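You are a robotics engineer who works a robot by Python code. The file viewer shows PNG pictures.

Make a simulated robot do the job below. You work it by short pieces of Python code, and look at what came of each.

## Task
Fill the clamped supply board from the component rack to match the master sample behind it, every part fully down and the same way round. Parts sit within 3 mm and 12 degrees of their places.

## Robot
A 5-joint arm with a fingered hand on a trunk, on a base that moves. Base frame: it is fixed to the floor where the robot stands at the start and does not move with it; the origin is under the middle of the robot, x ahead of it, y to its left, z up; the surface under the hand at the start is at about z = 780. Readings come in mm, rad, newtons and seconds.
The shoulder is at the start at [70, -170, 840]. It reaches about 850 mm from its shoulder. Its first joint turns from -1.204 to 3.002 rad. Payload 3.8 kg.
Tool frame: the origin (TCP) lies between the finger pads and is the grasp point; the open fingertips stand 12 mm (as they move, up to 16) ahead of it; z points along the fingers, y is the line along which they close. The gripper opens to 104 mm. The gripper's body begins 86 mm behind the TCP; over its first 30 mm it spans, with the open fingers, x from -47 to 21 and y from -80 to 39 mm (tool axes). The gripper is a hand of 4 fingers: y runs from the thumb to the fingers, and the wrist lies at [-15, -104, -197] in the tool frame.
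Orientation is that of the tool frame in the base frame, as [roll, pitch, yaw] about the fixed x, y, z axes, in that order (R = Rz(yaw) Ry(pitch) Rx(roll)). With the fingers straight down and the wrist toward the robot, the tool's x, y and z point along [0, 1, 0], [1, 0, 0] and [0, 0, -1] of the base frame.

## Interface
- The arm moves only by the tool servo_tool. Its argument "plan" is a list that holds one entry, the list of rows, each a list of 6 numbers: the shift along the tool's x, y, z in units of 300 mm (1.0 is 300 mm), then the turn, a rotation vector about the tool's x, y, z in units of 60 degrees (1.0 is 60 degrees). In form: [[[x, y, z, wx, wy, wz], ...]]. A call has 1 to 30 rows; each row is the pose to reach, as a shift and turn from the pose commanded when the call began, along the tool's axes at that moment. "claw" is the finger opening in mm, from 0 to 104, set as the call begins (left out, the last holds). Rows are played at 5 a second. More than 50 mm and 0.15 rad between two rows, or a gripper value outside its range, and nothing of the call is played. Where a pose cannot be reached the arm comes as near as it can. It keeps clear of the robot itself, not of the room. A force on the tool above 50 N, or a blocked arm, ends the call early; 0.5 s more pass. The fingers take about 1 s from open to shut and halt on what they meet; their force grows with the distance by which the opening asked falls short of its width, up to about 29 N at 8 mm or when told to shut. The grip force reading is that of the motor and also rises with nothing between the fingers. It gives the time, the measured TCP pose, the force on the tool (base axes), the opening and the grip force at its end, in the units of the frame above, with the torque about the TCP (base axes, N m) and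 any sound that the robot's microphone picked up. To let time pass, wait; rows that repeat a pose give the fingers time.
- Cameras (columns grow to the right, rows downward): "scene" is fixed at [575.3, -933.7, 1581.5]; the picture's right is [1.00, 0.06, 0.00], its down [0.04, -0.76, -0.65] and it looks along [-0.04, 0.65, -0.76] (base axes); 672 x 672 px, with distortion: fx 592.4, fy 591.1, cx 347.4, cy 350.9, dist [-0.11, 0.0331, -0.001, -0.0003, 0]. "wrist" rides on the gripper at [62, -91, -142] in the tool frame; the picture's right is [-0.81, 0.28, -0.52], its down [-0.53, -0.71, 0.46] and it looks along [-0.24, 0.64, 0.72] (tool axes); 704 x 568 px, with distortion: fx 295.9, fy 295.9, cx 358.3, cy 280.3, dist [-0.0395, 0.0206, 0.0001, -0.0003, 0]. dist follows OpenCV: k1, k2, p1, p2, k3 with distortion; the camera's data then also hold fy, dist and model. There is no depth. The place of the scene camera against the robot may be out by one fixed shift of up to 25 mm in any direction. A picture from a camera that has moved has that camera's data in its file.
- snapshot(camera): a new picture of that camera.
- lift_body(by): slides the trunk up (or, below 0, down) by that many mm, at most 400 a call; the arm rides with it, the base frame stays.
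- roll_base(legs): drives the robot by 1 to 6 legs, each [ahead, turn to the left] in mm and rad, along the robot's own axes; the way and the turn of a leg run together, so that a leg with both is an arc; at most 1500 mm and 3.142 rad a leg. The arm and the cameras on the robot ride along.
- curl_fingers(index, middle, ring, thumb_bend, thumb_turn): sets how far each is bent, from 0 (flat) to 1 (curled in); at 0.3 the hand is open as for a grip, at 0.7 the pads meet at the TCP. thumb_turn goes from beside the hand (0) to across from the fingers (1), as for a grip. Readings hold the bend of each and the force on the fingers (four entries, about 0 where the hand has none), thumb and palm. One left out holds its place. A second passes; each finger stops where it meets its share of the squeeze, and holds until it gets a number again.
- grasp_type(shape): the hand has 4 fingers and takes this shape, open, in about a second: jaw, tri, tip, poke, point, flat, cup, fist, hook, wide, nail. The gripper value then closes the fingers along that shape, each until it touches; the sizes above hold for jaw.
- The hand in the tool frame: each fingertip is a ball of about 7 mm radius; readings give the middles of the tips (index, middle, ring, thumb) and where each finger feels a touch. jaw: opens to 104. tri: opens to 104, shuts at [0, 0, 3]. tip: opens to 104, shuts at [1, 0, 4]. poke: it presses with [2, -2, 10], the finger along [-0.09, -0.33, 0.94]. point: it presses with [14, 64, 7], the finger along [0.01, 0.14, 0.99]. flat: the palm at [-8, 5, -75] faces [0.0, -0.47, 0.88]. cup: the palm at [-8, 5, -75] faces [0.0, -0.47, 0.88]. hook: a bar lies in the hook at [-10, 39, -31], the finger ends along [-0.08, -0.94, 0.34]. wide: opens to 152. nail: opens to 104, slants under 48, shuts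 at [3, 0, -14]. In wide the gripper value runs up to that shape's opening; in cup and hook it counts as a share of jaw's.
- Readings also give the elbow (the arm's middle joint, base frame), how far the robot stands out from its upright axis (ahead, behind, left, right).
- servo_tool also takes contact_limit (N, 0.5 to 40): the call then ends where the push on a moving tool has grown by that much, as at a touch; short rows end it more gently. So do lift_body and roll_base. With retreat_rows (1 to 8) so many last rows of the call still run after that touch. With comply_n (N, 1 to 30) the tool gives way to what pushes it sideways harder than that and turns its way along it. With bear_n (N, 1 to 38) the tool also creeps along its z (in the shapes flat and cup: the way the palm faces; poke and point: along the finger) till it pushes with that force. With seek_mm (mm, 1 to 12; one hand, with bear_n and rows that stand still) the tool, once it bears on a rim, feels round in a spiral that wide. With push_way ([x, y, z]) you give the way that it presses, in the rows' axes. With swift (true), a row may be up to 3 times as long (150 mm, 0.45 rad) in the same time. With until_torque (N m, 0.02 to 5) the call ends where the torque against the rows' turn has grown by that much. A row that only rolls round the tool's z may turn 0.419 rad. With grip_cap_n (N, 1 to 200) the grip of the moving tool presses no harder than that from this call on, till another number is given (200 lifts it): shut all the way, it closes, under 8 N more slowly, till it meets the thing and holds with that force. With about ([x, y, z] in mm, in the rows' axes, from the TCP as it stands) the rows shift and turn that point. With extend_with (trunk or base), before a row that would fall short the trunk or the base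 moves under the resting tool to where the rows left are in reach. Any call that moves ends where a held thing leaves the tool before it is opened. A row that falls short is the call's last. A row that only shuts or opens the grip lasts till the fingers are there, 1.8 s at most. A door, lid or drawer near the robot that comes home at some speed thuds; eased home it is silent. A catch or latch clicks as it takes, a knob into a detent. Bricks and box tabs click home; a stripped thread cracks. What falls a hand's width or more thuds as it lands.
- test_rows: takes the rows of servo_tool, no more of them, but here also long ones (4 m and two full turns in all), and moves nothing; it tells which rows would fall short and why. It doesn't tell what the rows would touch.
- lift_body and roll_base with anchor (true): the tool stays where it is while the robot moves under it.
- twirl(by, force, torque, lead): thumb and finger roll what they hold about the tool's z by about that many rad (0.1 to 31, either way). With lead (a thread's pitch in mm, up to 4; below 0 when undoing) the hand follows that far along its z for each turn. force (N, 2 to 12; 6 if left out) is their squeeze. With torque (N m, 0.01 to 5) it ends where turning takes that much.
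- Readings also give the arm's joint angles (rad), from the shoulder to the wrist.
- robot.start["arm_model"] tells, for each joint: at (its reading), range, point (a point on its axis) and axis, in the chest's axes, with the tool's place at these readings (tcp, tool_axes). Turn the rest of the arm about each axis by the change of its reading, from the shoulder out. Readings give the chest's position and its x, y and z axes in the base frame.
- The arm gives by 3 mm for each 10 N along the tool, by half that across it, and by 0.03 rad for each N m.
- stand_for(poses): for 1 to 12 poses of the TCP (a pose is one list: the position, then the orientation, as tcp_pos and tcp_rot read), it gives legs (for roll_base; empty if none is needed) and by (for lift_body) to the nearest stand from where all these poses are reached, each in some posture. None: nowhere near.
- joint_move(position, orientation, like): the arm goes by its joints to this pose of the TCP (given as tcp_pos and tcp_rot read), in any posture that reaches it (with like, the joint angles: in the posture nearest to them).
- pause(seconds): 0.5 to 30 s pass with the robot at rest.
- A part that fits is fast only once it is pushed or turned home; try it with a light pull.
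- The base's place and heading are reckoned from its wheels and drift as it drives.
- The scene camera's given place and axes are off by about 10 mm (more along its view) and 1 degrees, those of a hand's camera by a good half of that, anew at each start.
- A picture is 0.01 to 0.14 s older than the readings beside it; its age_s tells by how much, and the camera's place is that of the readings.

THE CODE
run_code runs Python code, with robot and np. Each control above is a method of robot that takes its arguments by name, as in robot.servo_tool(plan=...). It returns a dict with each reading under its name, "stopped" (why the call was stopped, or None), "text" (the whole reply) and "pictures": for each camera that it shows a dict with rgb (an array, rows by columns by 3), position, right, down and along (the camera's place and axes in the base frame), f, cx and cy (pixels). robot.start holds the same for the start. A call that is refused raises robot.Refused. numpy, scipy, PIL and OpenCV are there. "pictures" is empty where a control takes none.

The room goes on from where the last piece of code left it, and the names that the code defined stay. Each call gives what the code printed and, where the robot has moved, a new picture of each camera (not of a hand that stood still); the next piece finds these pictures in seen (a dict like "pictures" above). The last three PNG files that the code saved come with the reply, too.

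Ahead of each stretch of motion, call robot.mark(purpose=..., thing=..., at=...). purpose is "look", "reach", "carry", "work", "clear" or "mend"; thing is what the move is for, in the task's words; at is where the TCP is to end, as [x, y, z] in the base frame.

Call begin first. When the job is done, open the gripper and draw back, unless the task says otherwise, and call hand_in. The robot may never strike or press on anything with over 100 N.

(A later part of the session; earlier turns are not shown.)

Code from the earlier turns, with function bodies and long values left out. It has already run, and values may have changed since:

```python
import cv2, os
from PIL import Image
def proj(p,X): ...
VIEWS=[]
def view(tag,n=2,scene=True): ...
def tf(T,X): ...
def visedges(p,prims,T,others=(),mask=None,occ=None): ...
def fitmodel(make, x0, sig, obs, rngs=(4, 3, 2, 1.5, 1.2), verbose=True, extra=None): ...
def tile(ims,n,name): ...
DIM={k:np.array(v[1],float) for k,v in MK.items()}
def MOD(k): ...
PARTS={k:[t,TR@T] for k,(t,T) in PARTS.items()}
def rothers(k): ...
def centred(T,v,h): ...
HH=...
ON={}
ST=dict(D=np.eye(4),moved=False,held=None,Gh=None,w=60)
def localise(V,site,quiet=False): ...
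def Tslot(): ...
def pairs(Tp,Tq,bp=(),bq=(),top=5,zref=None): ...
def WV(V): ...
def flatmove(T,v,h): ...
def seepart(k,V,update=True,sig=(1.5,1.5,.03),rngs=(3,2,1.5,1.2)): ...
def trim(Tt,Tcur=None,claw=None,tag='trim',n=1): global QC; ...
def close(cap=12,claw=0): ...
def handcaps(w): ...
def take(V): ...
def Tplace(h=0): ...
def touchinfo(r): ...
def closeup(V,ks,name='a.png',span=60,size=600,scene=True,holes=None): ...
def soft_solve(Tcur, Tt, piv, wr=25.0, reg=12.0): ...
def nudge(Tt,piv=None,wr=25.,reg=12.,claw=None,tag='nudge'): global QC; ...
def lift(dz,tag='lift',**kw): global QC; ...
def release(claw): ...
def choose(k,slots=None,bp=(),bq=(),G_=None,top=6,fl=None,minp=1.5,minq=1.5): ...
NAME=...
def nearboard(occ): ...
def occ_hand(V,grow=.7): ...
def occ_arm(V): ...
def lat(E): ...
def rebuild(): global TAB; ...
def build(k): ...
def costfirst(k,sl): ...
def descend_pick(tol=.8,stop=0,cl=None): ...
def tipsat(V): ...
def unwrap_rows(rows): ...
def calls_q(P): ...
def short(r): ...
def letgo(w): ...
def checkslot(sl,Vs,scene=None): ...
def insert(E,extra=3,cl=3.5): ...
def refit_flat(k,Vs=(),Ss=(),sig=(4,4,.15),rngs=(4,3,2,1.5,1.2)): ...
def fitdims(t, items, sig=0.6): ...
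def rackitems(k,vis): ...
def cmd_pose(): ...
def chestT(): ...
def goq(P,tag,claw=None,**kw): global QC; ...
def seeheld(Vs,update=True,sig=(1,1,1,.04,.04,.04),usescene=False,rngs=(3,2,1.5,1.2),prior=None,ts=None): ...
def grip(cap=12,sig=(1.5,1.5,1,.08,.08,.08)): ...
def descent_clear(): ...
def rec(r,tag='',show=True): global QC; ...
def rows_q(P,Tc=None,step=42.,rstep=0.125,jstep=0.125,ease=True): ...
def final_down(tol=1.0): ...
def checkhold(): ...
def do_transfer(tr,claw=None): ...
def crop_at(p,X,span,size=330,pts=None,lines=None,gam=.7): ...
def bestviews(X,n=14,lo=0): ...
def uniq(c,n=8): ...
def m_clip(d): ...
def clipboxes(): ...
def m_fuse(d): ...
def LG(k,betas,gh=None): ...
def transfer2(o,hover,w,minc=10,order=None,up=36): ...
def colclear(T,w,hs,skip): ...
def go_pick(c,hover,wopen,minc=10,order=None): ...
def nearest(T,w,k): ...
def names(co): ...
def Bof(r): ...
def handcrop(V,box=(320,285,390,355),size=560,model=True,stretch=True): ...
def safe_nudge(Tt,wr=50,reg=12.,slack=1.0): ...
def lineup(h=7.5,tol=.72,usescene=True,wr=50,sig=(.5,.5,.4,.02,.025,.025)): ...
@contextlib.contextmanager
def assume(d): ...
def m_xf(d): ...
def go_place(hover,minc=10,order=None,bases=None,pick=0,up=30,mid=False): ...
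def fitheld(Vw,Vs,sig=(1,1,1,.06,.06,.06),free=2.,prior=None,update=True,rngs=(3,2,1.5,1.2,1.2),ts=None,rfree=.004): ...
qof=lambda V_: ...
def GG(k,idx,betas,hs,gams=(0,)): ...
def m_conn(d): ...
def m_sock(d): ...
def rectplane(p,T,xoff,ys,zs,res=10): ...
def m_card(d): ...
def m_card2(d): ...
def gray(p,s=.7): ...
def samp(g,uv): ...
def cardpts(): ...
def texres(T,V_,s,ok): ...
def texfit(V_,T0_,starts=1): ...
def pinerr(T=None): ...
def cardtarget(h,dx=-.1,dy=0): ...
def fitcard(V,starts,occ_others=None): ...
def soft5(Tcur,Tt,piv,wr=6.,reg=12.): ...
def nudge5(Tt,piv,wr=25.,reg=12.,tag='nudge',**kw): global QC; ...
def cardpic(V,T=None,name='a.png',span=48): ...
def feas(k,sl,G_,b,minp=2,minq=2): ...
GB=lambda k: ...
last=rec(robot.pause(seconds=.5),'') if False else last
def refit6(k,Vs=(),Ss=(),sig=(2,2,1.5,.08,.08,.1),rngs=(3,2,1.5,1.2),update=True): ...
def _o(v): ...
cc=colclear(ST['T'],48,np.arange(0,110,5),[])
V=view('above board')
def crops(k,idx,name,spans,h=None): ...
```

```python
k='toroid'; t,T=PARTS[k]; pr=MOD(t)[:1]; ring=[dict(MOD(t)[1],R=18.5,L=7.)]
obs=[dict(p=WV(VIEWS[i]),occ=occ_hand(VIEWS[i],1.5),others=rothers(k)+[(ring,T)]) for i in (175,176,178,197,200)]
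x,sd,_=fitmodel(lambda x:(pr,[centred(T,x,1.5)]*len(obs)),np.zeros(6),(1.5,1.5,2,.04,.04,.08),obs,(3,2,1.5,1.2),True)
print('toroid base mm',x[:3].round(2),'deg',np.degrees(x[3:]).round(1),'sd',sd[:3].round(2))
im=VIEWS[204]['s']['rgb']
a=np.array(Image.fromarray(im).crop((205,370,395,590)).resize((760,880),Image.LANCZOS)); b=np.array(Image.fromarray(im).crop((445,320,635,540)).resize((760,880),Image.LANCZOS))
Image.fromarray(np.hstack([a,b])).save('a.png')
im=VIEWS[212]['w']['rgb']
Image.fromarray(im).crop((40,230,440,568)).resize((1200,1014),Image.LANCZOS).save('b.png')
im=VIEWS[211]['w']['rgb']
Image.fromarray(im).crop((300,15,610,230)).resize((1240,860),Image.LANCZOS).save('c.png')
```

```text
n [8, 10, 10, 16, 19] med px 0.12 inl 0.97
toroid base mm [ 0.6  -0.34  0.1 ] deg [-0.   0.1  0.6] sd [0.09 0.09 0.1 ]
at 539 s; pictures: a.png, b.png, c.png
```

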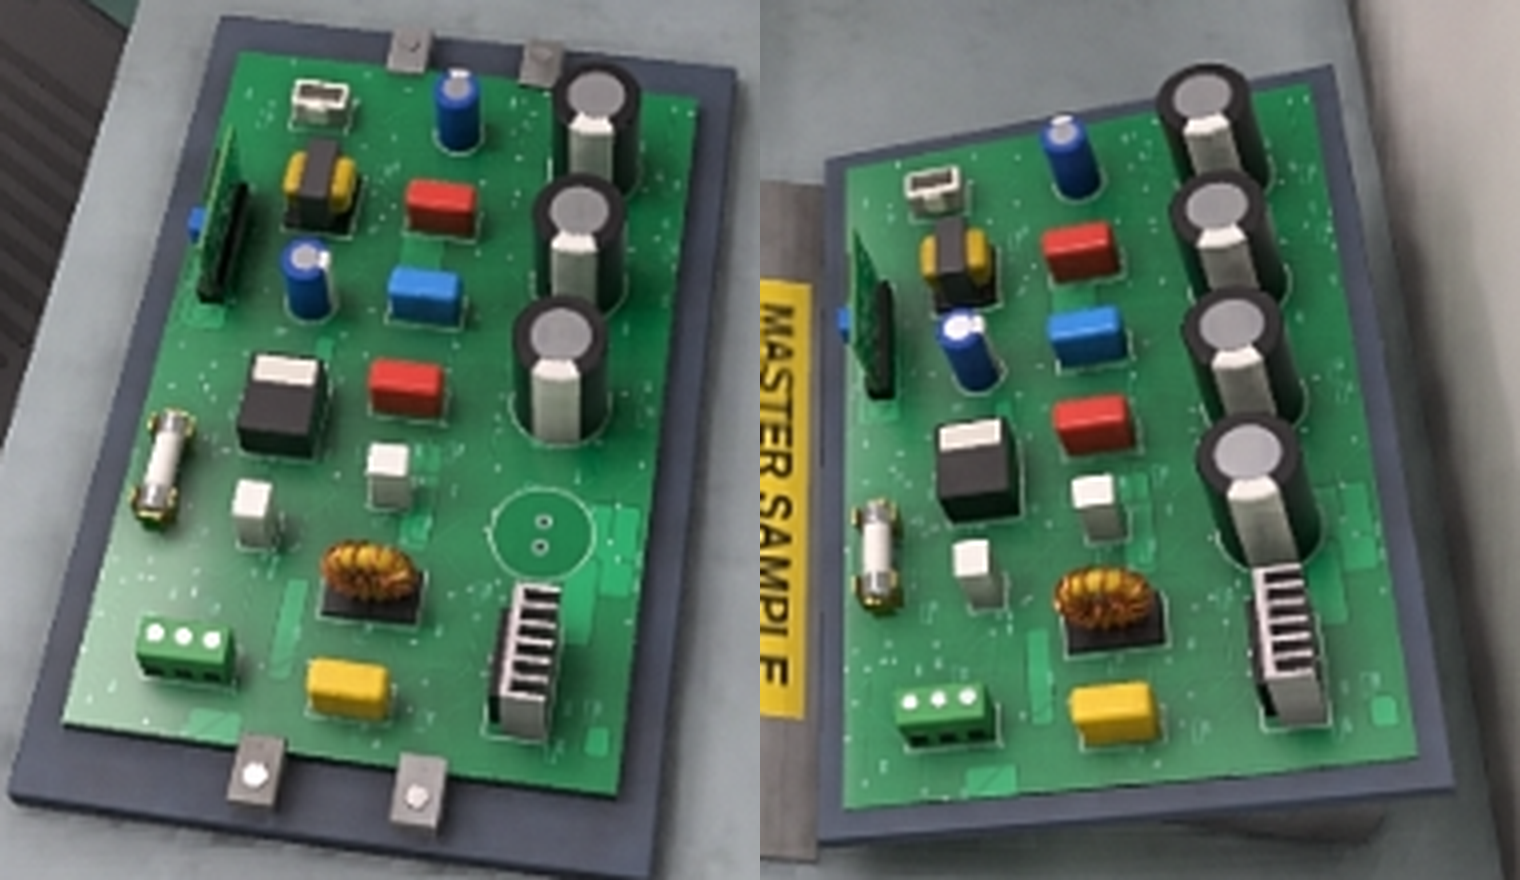

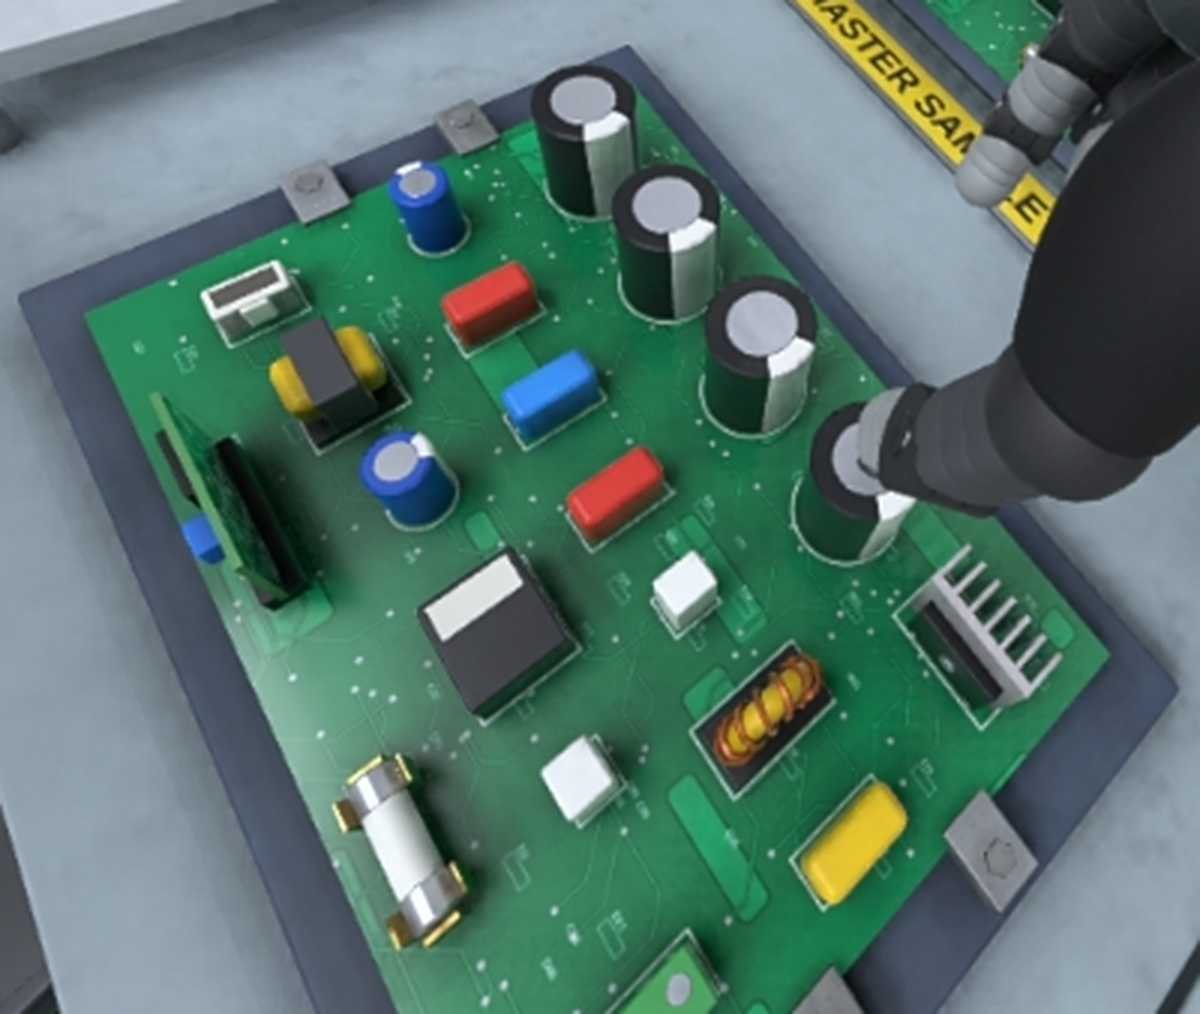

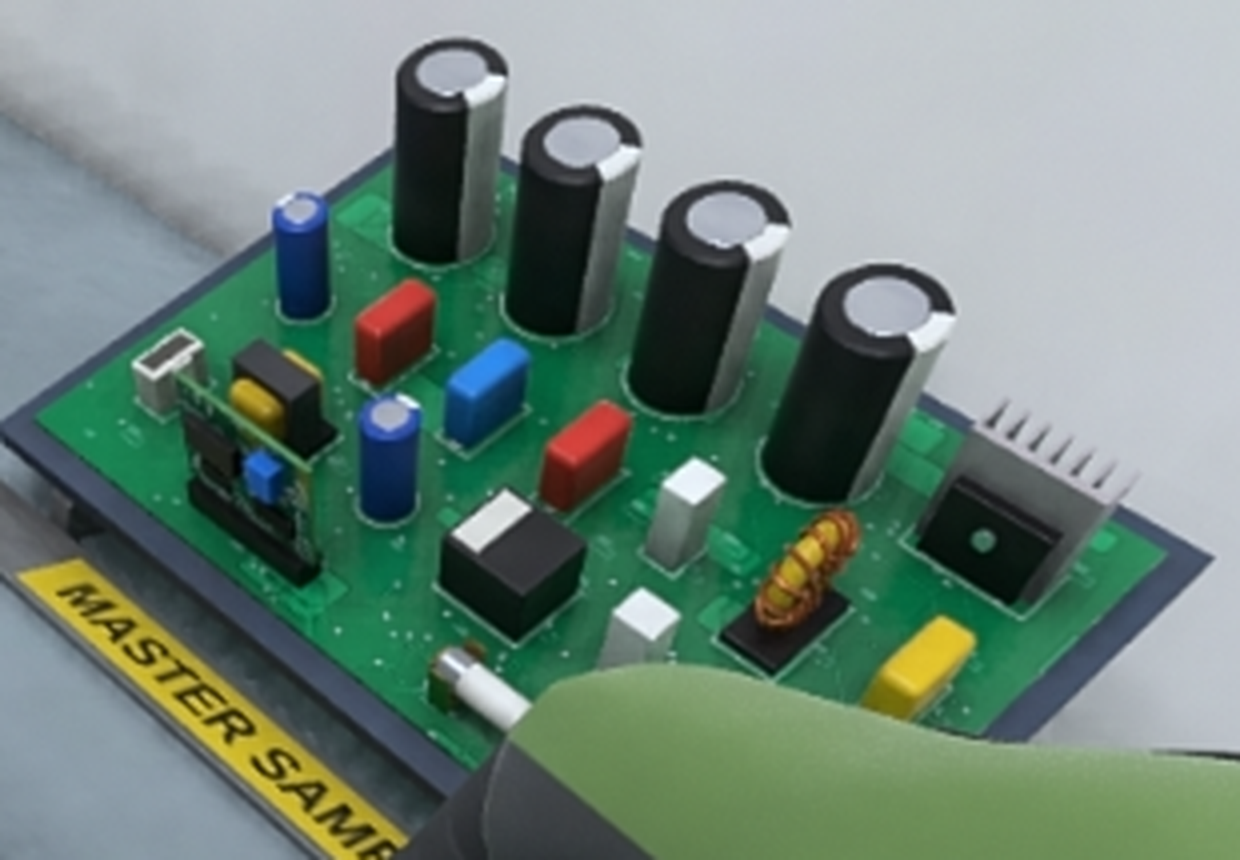

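```python
robot.mark(purpose='clear',thing='supply board',at=(ST['T'][:3,3]+[0,0,90]).round().tolist())
lift(90,'clear'); V=view('final'); localise(V,'board')
print(last['finger forces'],last['gripper_width'],last['contact_force'])
checkslot('cap4',[V],[V])
```

```text
clear t=540 tcp=[537.6, -554.0, 1043.9] F=[-0.1, -0.5, 1.1] w=47.7
view 213 final
loc: rack 29 board 119 med 0.10 px; shift [ 0.7  0.1 -0.4] rot [0.01 0.08 0.05] tcp [ 538.8 -563.7 1043.5]
[0.0, 0.1, 0.0, 0.0, 0.0, 0.0] 47.7 [-0.1, -0.5, 1.1]
cap4 vs master place: mm [-0.   0.   0.2] deg [ 0.2  0.  -1.5] sd [0.3 0.1 0.4]
at 540 s; pictures: scene, wrist
```

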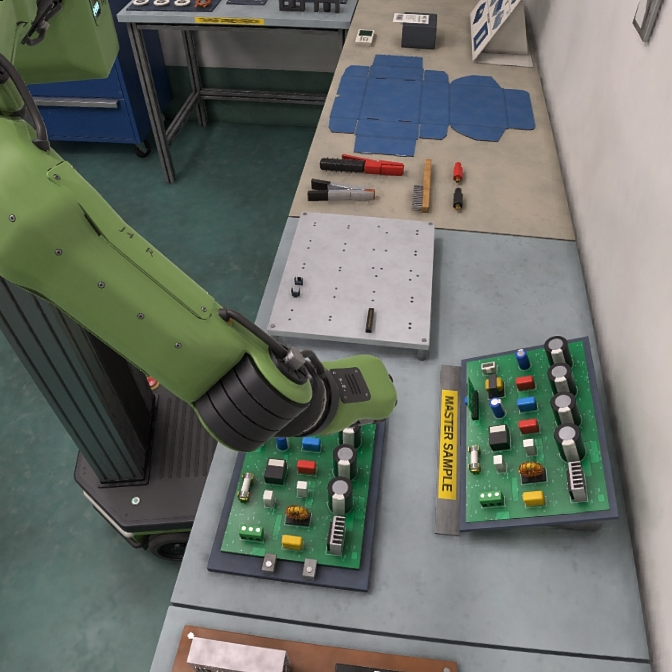

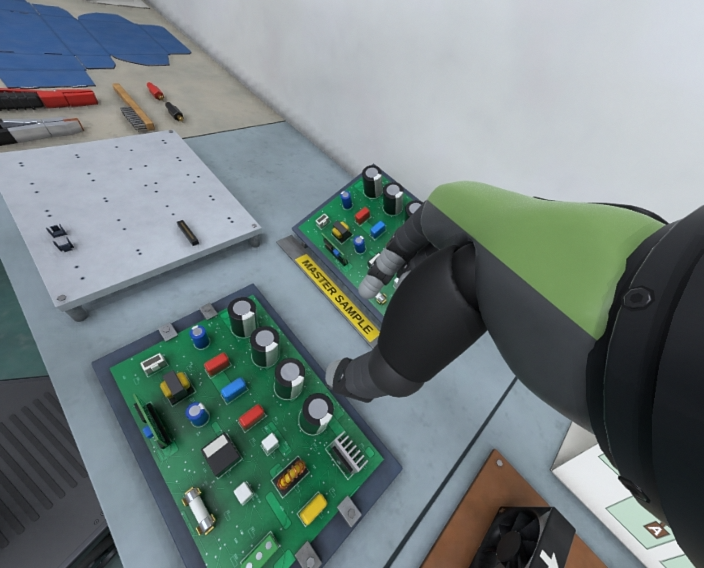

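Request:
hand_in()

```text
Handed in.
```

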